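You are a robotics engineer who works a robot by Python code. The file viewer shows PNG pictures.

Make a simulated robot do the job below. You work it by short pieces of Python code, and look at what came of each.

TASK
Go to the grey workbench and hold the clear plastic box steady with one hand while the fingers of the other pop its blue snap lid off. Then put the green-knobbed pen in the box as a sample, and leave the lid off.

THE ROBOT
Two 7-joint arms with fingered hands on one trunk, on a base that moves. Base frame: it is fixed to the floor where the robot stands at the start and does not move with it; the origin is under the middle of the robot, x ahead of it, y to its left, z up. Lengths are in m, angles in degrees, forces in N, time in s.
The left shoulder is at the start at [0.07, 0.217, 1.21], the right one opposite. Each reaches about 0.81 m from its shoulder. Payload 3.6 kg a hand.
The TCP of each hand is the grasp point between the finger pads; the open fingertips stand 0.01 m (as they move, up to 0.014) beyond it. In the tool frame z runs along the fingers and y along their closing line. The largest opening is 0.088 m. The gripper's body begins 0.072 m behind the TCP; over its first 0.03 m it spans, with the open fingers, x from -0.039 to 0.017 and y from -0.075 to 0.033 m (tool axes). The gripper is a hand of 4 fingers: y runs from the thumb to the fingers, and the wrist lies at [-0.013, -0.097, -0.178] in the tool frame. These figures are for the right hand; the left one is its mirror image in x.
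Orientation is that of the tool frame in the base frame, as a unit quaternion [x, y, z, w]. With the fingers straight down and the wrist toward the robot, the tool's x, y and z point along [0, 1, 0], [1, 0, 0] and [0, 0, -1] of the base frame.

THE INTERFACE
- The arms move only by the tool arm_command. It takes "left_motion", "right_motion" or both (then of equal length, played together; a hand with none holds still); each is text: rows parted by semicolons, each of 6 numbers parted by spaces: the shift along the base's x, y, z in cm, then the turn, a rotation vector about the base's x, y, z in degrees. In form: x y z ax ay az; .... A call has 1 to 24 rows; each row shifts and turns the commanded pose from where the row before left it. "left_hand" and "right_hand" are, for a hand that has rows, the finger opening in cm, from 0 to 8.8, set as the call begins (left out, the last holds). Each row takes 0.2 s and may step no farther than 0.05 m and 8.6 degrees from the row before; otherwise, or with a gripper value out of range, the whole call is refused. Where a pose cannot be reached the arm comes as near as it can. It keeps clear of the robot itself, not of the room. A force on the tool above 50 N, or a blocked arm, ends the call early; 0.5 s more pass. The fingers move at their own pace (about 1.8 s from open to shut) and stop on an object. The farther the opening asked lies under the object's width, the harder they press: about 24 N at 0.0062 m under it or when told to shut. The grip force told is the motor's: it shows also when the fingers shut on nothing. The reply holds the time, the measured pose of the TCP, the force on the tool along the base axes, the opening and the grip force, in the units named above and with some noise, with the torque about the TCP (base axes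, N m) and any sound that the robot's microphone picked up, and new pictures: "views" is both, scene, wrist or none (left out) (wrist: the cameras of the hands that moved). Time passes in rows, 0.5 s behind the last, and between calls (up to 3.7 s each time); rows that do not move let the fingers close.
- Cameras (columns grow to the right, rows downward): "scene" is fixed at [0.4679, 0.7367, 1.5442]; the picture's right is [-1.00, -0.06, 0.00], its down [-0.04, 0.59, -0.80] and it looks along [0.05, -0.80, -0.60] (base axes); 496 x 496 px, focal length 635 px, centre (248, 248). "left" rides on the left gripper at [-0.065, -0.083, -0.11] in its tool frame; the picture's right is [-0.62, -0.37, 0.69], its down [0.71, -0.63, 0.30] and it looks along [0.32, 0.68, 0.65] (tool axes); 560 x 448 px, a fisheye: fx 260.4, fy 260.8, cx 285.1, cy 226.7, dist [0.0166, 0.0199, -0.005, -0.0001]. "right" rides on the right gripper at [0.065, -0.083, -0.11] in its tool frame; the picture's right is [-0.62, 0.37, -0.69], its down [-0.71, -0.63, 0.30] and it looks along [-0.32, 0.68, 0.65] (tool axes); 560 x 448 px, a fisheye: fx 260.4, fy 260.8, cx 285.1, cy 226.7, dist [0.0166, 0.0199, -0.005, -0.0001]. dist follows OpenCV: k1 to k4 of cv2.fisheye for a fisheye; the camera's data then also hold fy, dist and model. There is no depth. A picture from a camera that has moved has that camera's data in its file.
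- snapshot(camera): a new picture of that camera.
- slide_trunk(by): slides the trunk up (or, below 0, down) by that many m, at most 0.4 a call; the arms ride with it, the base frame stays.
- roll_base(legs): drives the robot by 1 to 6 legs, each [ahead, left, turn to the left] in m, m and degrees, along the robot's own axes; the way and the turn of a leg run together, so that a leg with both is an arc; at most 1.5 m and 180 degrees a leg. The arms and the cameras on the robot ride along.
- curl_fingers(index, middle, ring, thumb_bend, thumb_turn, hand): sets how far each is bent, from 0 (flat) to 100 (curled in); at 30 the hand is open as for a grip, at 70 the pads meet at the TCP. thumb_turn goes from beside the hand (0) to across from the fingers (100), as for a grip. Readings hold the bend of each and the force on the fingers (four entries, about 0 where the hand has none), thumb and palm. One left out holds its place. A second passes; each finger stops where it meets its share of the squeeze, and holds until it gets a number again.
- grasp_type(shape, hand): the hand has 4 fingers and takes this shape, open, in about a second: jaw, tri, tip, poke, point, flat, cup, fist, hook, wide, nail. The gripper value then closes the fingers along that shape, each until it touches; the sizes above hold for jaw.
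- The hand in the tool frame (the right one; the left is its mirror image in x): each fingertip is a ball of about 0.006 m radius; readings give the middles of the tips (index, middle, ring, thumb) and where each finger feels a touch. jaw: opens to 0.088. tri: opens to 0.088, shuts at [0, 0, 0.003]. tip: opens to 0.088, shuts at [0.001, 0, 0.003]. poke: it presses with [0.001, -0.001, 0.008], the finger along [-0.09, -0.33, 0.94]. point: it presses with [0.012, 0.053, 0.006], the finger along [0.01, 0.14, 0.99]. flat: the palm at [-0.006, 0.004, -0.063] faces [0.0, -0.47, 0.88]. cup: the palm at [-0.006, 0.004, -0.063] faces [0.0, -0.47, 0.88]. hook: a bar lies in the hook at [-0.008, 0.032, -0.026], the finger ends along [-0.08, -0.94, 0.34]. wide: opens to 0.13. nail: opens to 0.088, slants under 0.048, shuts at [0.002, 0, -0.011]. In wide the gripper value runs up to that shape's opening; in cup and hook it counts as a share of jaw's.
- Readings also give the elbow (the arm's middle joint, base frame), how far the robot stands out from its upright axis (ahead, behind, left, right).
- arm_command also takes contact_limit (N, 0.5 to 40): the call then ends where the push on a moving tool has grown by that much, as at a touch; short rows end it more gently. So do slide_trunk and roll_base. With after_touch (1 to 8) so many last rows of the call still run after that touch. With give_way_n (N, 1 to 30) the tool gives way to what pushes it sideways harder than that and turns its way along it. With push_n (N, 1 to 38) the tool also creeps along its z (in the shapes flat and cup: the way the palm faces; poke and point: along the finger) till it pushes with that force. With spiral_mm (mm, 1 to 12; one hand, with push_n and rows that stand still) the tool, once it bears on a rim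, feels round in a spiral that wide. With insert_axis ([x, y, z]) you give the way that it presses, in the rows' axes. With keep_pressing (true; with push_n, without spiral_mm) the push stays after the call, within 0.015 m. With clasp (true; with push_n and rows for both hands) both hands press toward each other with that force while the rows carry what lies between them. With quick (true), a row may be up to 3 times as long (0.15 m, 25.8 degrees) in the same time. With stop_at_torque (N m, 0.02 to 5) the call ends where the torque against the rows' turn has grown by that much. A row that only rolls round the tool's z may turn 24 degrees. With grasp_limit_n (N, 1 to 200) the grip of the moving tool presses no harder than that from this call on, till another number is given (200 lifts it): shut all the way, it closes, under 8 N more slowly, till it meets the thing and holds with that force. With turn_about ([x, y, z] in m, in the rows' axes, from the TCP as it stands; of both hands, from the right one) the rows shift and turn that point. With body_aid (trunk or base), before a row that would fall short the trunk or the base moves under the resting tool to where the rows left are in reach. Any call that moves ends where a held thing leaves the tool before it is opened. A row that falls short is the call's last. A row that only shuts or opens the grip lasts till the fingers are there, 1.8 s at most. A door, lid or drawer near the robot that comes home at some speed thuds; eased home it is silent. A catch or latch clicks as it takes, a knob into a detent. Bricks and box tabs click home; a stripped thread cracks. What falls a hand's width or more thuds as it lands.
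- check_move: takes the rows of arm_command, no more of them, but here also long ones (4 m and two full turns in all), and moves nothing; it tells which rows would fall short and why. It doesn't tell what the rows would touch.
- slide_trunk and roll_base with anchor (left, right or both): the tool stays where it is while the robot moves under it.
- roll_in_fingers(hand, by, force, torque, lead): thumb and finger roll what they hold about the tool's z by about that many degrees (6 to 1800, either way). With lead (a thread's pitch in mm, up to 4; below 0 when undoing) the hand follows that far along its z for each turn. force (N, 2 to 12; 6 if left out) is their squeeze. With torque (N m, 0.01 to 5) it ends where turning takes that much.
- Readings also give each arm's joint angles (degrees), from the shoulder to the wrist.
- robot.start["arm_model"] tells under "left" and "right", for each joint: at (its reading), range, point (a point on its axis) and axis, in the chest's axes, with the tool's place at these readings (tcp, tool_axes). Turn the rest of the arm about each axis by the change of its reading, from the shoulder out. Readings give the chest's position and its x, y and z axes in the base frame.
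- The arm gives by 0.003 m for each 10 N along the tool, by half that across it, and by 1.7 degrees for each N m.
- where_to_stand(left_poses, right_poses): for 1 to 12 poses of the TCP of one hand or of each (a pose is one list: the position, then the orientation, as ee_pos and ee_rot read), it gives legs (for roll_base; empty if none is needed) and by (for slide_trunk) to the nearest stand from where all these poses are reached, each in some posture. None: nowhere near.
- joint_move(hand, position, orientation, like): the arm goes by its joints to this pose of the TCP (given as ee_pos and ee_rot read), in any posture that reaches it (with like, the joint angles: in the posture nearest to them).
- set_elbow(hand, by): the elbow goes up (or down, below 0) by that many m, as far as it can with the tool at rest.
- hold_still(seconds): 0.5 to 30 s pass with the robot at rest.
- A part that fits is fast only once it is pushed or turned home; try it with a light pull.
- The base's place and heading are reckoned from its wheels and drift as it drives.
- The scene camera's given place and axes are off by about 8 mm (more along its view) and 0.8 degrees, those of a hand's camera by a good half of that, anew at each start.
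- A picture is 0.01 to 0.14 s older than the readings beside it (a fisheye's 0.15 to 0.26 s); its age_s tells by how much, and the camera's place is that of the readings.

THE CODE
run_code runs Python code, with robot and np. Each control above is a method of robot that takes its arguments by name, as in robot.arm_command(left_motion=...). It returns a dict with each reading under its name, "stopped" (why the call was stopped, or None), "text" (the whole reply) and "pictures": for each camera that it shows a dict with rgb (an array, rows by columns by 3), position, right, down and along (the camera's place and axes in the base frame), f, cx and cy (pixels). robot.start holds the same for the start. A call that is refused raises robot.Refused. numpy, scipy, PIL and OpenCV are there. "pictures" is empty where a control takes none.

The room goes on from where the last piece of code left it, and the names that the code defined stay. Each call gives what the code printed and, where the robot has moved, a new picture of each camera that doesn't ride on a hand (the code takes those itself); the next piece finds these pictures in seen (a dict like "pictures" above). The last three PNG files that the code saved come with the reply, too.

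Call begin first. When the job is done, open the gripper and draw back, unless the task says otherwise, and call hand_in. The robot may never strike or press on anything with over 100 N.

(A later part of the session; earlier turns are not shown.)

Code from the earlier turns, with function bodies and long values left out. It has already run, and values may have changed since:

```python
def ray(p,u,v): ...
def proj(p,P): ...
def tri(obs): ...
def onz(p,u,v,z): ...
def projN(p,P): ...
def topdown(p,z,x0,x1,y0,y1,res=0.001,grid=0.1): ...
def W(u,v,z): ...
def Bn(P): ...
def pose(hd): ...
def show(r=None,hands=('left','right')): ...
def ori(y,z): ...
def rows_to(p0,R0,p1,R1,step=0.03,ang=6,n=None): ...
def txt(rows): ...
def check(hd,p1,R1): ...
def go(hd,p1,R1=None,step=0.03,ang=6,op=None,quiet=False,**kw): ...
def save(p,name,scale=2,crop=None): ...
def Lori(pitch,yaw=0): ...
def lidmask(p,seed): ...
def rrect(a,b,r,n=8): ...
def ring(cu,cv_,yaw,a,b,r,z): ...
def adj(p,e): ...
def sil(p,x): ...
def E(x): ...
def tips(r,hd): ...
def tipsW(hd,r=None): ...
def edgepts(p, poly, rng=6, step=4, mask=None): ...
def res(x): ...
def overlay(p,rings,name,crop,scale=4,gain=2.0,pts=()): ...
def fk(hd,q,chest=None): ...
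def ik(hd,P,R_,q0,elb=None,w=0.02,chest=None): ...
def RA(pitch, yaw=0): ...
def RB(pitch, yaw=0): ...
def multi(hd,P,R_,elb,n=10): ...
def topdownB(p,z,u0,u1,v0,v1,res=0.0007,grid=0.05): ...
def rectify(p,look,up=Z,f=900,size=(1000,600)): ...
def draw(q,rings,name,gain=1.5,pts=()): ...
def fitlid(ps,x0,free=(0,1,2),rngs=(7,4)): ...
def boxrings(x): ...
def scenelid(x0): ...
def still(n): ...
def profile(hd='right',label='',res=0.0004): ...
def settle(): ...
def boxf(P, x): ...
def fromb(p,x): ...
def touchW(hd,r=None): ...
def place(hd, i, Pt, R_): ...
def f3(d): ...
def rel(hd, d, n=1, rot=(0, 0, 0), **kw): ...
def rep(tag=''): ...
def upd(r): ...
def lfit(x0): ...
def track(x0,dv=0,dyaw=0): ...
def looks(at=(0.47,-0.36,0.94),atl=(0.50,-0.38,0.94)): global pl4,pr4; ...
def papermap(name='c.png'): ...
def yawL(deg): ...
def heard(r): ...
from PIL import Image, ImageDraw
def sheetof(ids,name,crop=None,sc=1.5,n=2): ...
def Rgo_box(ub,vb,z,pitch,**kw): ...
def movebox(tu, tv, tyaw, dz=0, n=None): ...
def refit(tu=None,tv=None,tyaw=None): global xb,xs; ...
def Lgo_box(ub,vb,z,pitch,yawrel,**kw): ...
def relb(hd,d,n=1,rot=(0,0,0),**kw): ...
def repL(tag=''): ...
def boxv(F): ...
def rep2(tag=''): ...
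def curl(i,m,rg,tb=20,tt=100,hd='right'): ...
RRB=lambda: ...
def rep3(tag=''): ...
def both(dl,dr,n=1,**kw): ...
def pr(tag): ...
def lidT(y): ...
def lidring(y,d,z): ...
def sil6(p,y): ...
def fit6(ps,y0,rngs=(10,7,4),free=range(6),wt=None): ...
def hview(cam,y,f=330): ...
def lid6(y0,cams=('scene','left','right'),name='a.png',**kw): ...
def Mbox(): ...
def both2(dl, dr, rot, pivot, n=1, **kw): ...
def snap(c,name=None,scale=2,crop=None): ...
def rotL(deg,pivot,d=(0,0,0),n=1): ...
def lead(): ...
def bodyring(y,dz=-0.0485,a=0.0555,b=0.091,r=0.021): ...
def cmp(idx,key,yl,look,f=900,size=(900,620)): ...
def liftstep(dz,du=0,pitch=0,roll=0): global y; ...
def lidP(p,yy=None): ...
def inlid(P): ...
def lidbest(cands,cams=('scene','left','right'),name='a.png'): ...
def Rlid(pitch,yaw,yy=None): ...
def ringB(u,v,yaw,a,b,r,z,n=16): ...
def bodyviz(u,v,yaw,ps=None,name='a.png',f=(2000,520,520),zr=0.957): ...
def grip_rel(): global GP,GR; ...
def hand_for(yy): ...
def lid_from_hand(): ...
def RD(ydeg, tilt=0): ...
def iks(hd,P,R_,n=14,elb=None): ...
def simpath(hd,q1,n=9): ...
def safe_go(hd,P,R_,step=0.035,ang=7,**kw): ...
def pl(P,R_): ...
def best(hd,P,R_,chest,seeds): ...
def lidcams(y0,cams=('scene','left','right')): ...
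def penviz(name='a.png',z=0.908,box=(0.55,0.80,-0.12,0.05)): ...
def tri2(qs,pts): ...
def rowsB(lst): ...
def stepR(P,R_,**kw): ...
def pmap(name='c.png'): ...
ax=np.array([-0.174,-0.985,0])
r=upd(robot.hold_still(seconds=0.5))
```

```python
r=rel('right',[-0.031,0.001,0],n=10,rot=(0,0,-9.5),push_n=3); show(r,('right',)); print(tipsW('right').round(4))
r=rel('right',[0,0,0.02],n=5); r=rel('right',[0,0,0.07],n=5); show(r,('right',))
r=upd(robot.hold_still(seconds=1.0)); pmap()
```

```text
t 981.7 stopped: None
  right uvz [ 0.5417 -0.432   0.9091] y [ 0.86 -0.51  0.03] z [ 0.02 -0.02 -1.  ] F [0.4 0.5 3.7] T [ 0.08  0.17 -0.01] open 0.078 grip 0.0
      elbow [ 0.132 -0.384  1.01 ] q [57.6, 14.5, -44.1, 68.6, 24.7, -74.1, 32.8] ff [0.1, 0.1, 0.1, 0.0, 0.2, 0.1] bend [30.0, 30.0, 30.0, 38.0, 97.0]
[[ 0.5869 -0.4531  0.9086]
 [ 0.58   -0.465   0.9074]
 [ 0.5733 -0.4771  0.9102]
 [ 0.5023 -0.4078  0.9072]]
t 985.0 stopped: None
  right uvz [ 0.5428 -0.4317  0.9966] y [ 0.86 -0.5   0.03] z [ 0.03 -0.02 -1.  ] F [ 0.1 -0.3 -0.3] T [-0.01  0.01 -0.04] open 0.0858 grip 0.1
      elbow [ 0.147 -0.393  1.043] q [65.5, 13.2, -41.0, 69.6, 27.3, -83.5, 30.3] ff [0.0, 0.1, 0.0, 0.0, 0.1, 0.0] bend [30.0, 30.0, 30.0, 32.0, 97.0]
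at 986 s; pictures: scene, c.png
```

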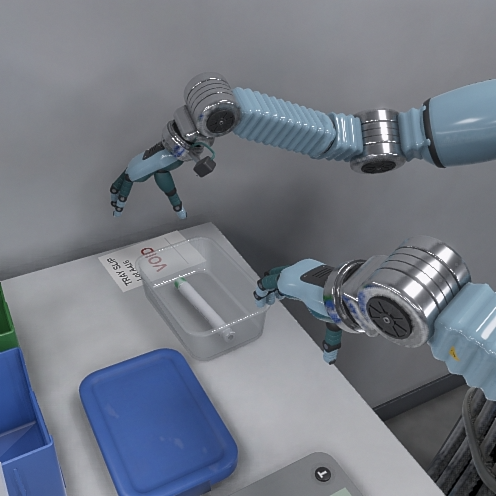

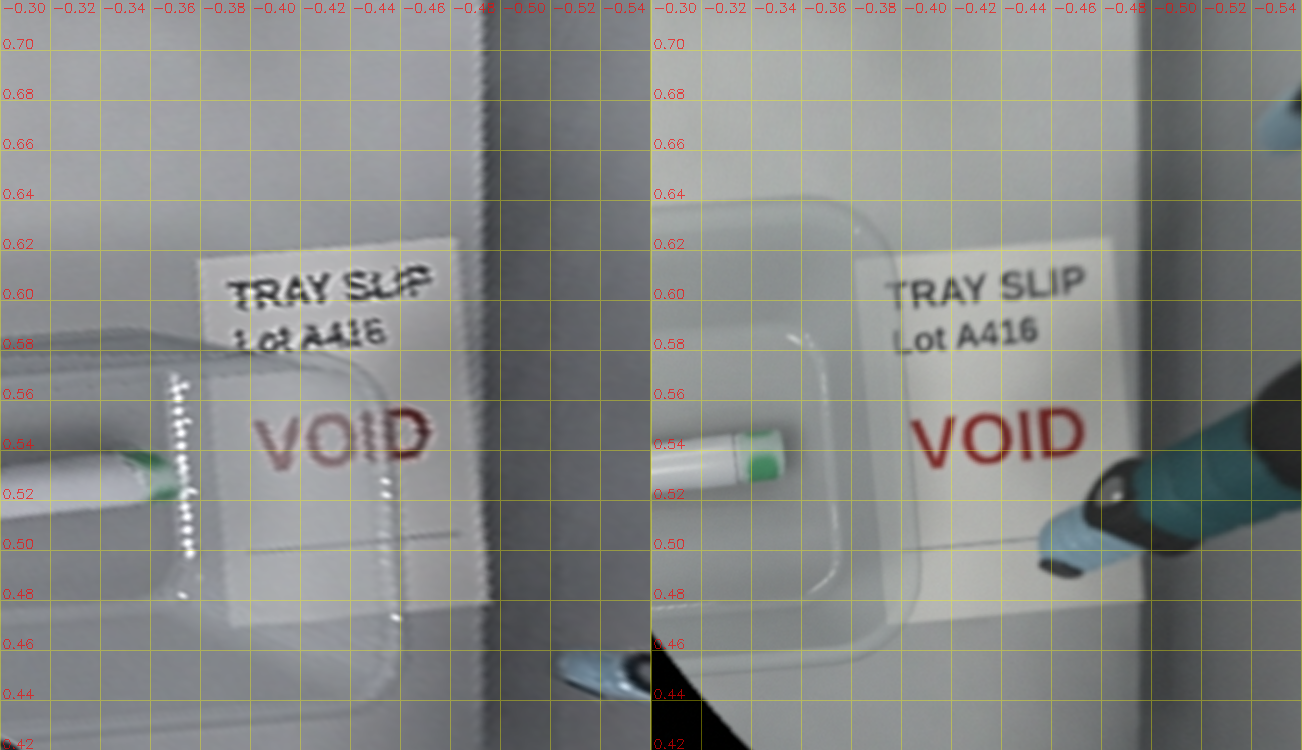

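```python
ok=stepR(W(0.49,-0.36,1.06),RD(-25,15))
if ok: ok=stepR(W(0.42,-0.30,1.12),RD(-20,28))
r=safe_go('left',W(0.42,0.12,1.14),RD(-55,25),op=8.8)
r=upd(robot.hold_still(seconds=2.0)); show(r,('left','right'))
s=snap('scene'); a=snap('left'); b=snap('right')
Image.fromarray(np.hstack([robot.start['pictures']['scene']['rgb'],s['rgb']]).astype(np.uint8)).resize((1984,992),Image.BICUBIC).save('a.png')
Image.fromarray(np.hstack([a['rgb'],b['rgb']]).astype(np.uint8)).resize((1960,784),Image.BICUBIC).save('b.png')
```

```text
[ 0.491 -0.359  1.059] elbow [ 0.115 -0.412  1.02 ] wrist [ 0.358 -0.311  1.206] [58.7, 20.8, -41.2, 102.2, 23.6, -90.0, 38.9] []
[ 0.418 -0.3    1.124] elbow [ 0.091 -0.423  1.011] wrist [ 0.255 -0.256  1.236] [55.3, 25.4, -38.2, 127.5, 21.3, -95.9, 43.0] []
left hand would fall short: row 4, 5, 6 (row 4: joint 4 at its end (1 is at the shoulder); short by 0.011 m and 1.0 degrees; the last pose is in reach with the trunk moved by -0.05 m; with body_aid the robot looks for a place from which the rows are in reach)
left fingertips at the last pose, as now bent (base frame): [[0.332, 0.301, 1.157], [0.337, 0.314, 1.157], [0.342, 0.327, 1.16], [0.256, 0.339, 1.119]]
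t 991.4 stopped: None
  left uvz [ 0.501  -0.0521  1.0592] y [ 0.17 -0.95  0.26] z [ 0.04 -0.25 -0.97] F [-0.5 -0.5  0.1] T [0.02 0.01 0.01] open 0.0804 grip 0.1
      elbow [0.348 0.375 1.141] q [44.2, 88.8, -31.4, 126.3, 108.5, -50.1, -14.2] ff [0.0, 0.0, 0.0, 0.1, 0.0, 0.0] bend [33.0, 34.0, 34.0, 33.0, 98.0]
  right uvz [ 0.4182 -0.2998  1.1241] y [ 0.83 -0.3   0.47] z [ 0.44 -0.15 -0.88] F [-0.   0.4 -0.5] T [ 0.02 -0.    0.  ] open 0.0858 grip 0.0
      elbow [ 0.091 -0.423  1.011] q [55.3, 25.4, -38.2, 127.4, 21.3, -95.9, 43.0] ff [0.1, 0.0, 0.0, 0.1, 0.0, 0.0] bend [30.0, 30.0, 30.0, 32.0, 97.0]
at 991 s; pictures: scene, a.png, b.png
```

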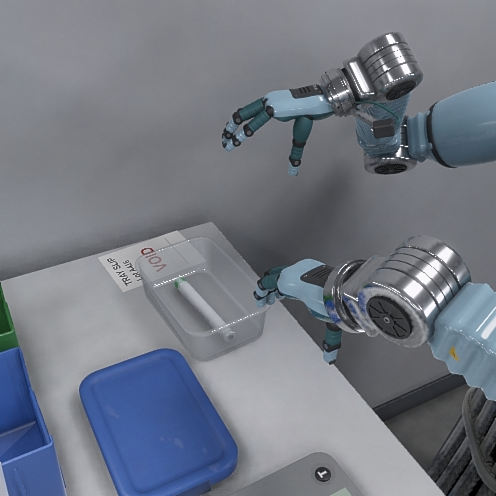

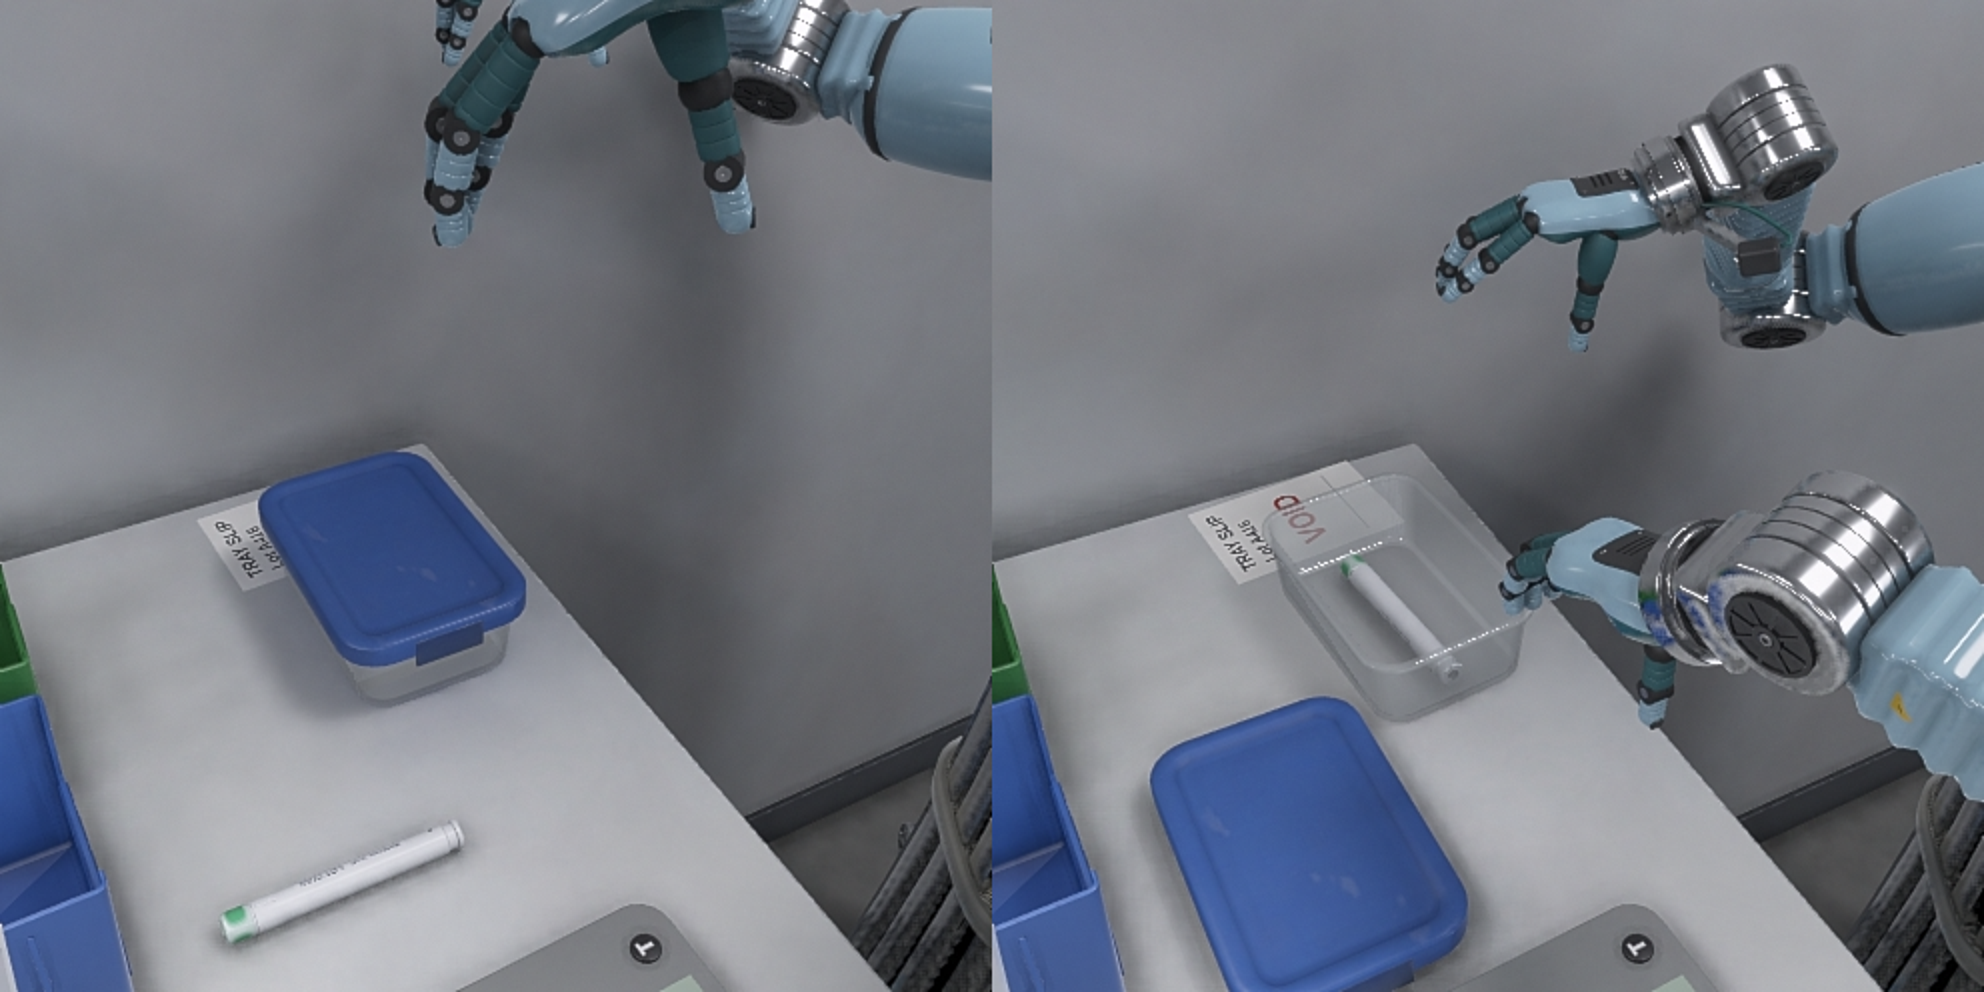

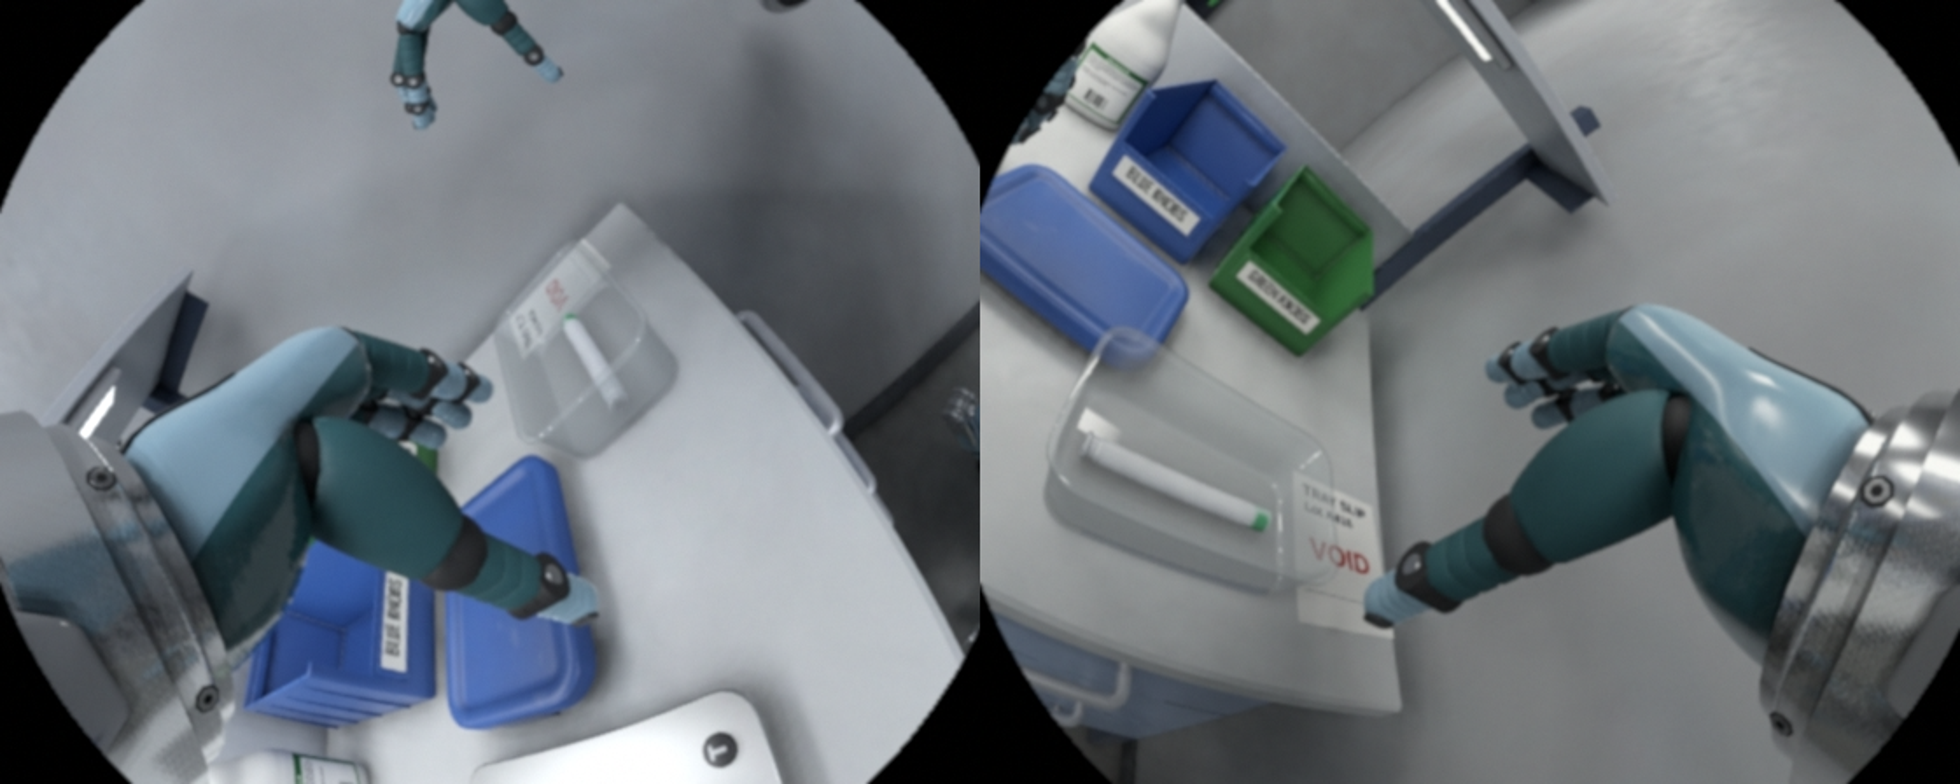

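```python
r=upd(robot.slide_trunk(by=0.12)); r=upd(robot.hold_still(seconds=2.0)); show(r,('left','right'))
ps_=bodyviz(0.528,-0.281,3.5,f=(2000,1000,900))
```

```text
t 995.4 stopped: None
  left uvz [ 0.5012 -0.052   1.1794] y [ 0.17 -0.95  0.26] z [ 0.04 -0.25 -0.97] F [-0.1 -0.   0.3] T [-0.    0.04 -0.02] open 0.0804 grip 0.1
      elbow [0.351 0.375 1.26 ] q [45.8, 88.8, -32.8, 126.2, 108.5, -50.2, -14.2] ff [0.0, 0.1, 0.0, 0.0, 0.0, 0.1] bend [33.0, 34.0, 34.0, 33.0, 98.0]
  right uvz [ 0.4184 -0.2993  1.2442] y [ 0.83 -0.3   0.47] z [ 0.44 -0.15 -0.88] F [-0.6  0.2  0.3] T [-0.01  0.03  0.02] open 0.0858 grip 0.2
      elbow [ 0.088 -0.424  1.133] q [55.9, 26.0, -38.7, 127.4, 21.9, -95.7, 43.6] ff [0.0, 0.0, 0.0, 0.1, 0.0, 0.1] bend [30.0, 30.0, 30.0, 32.0, 97.0]
at 995 s; pictures: scene, a.png
```

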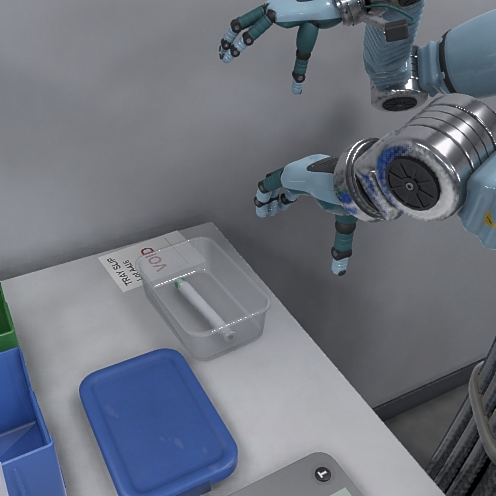

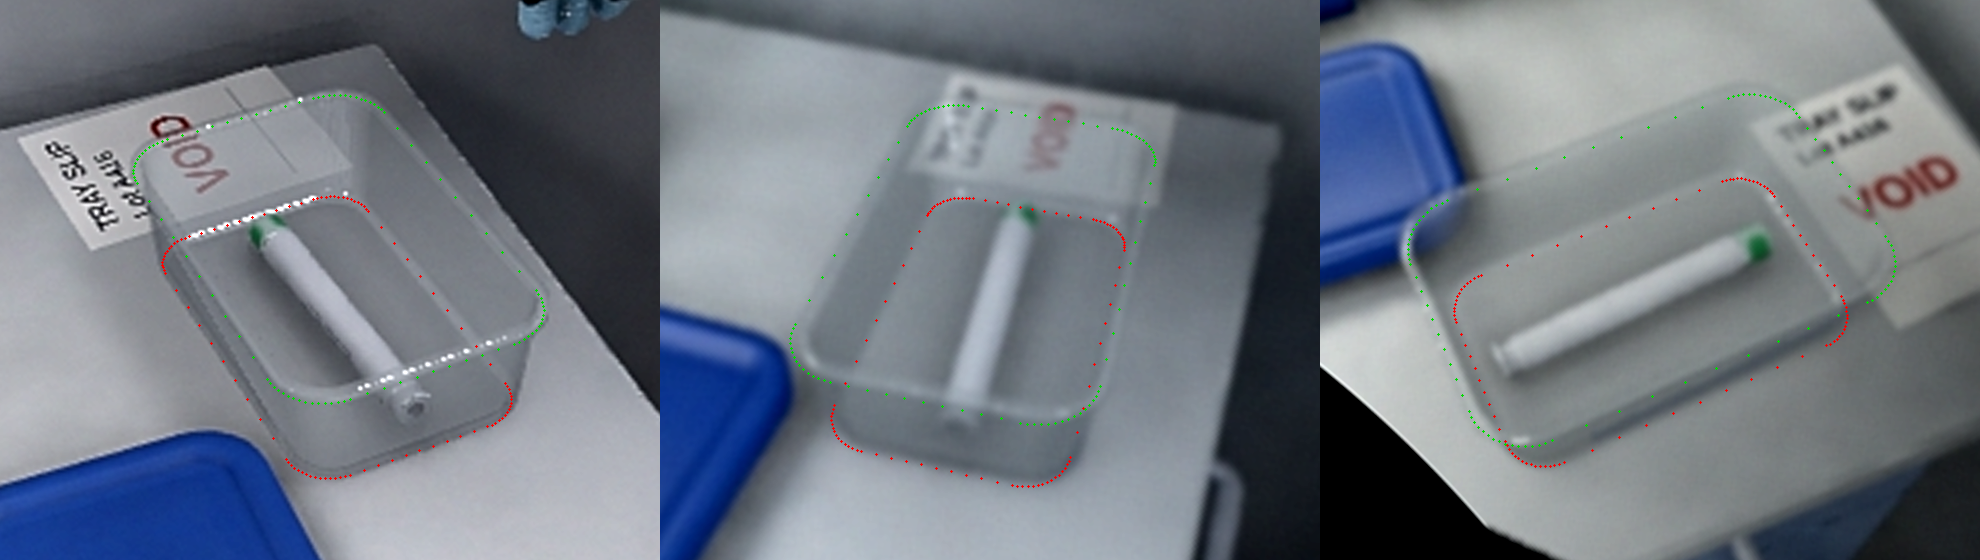

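Request:
hand_in()

```text
Handed in.
```

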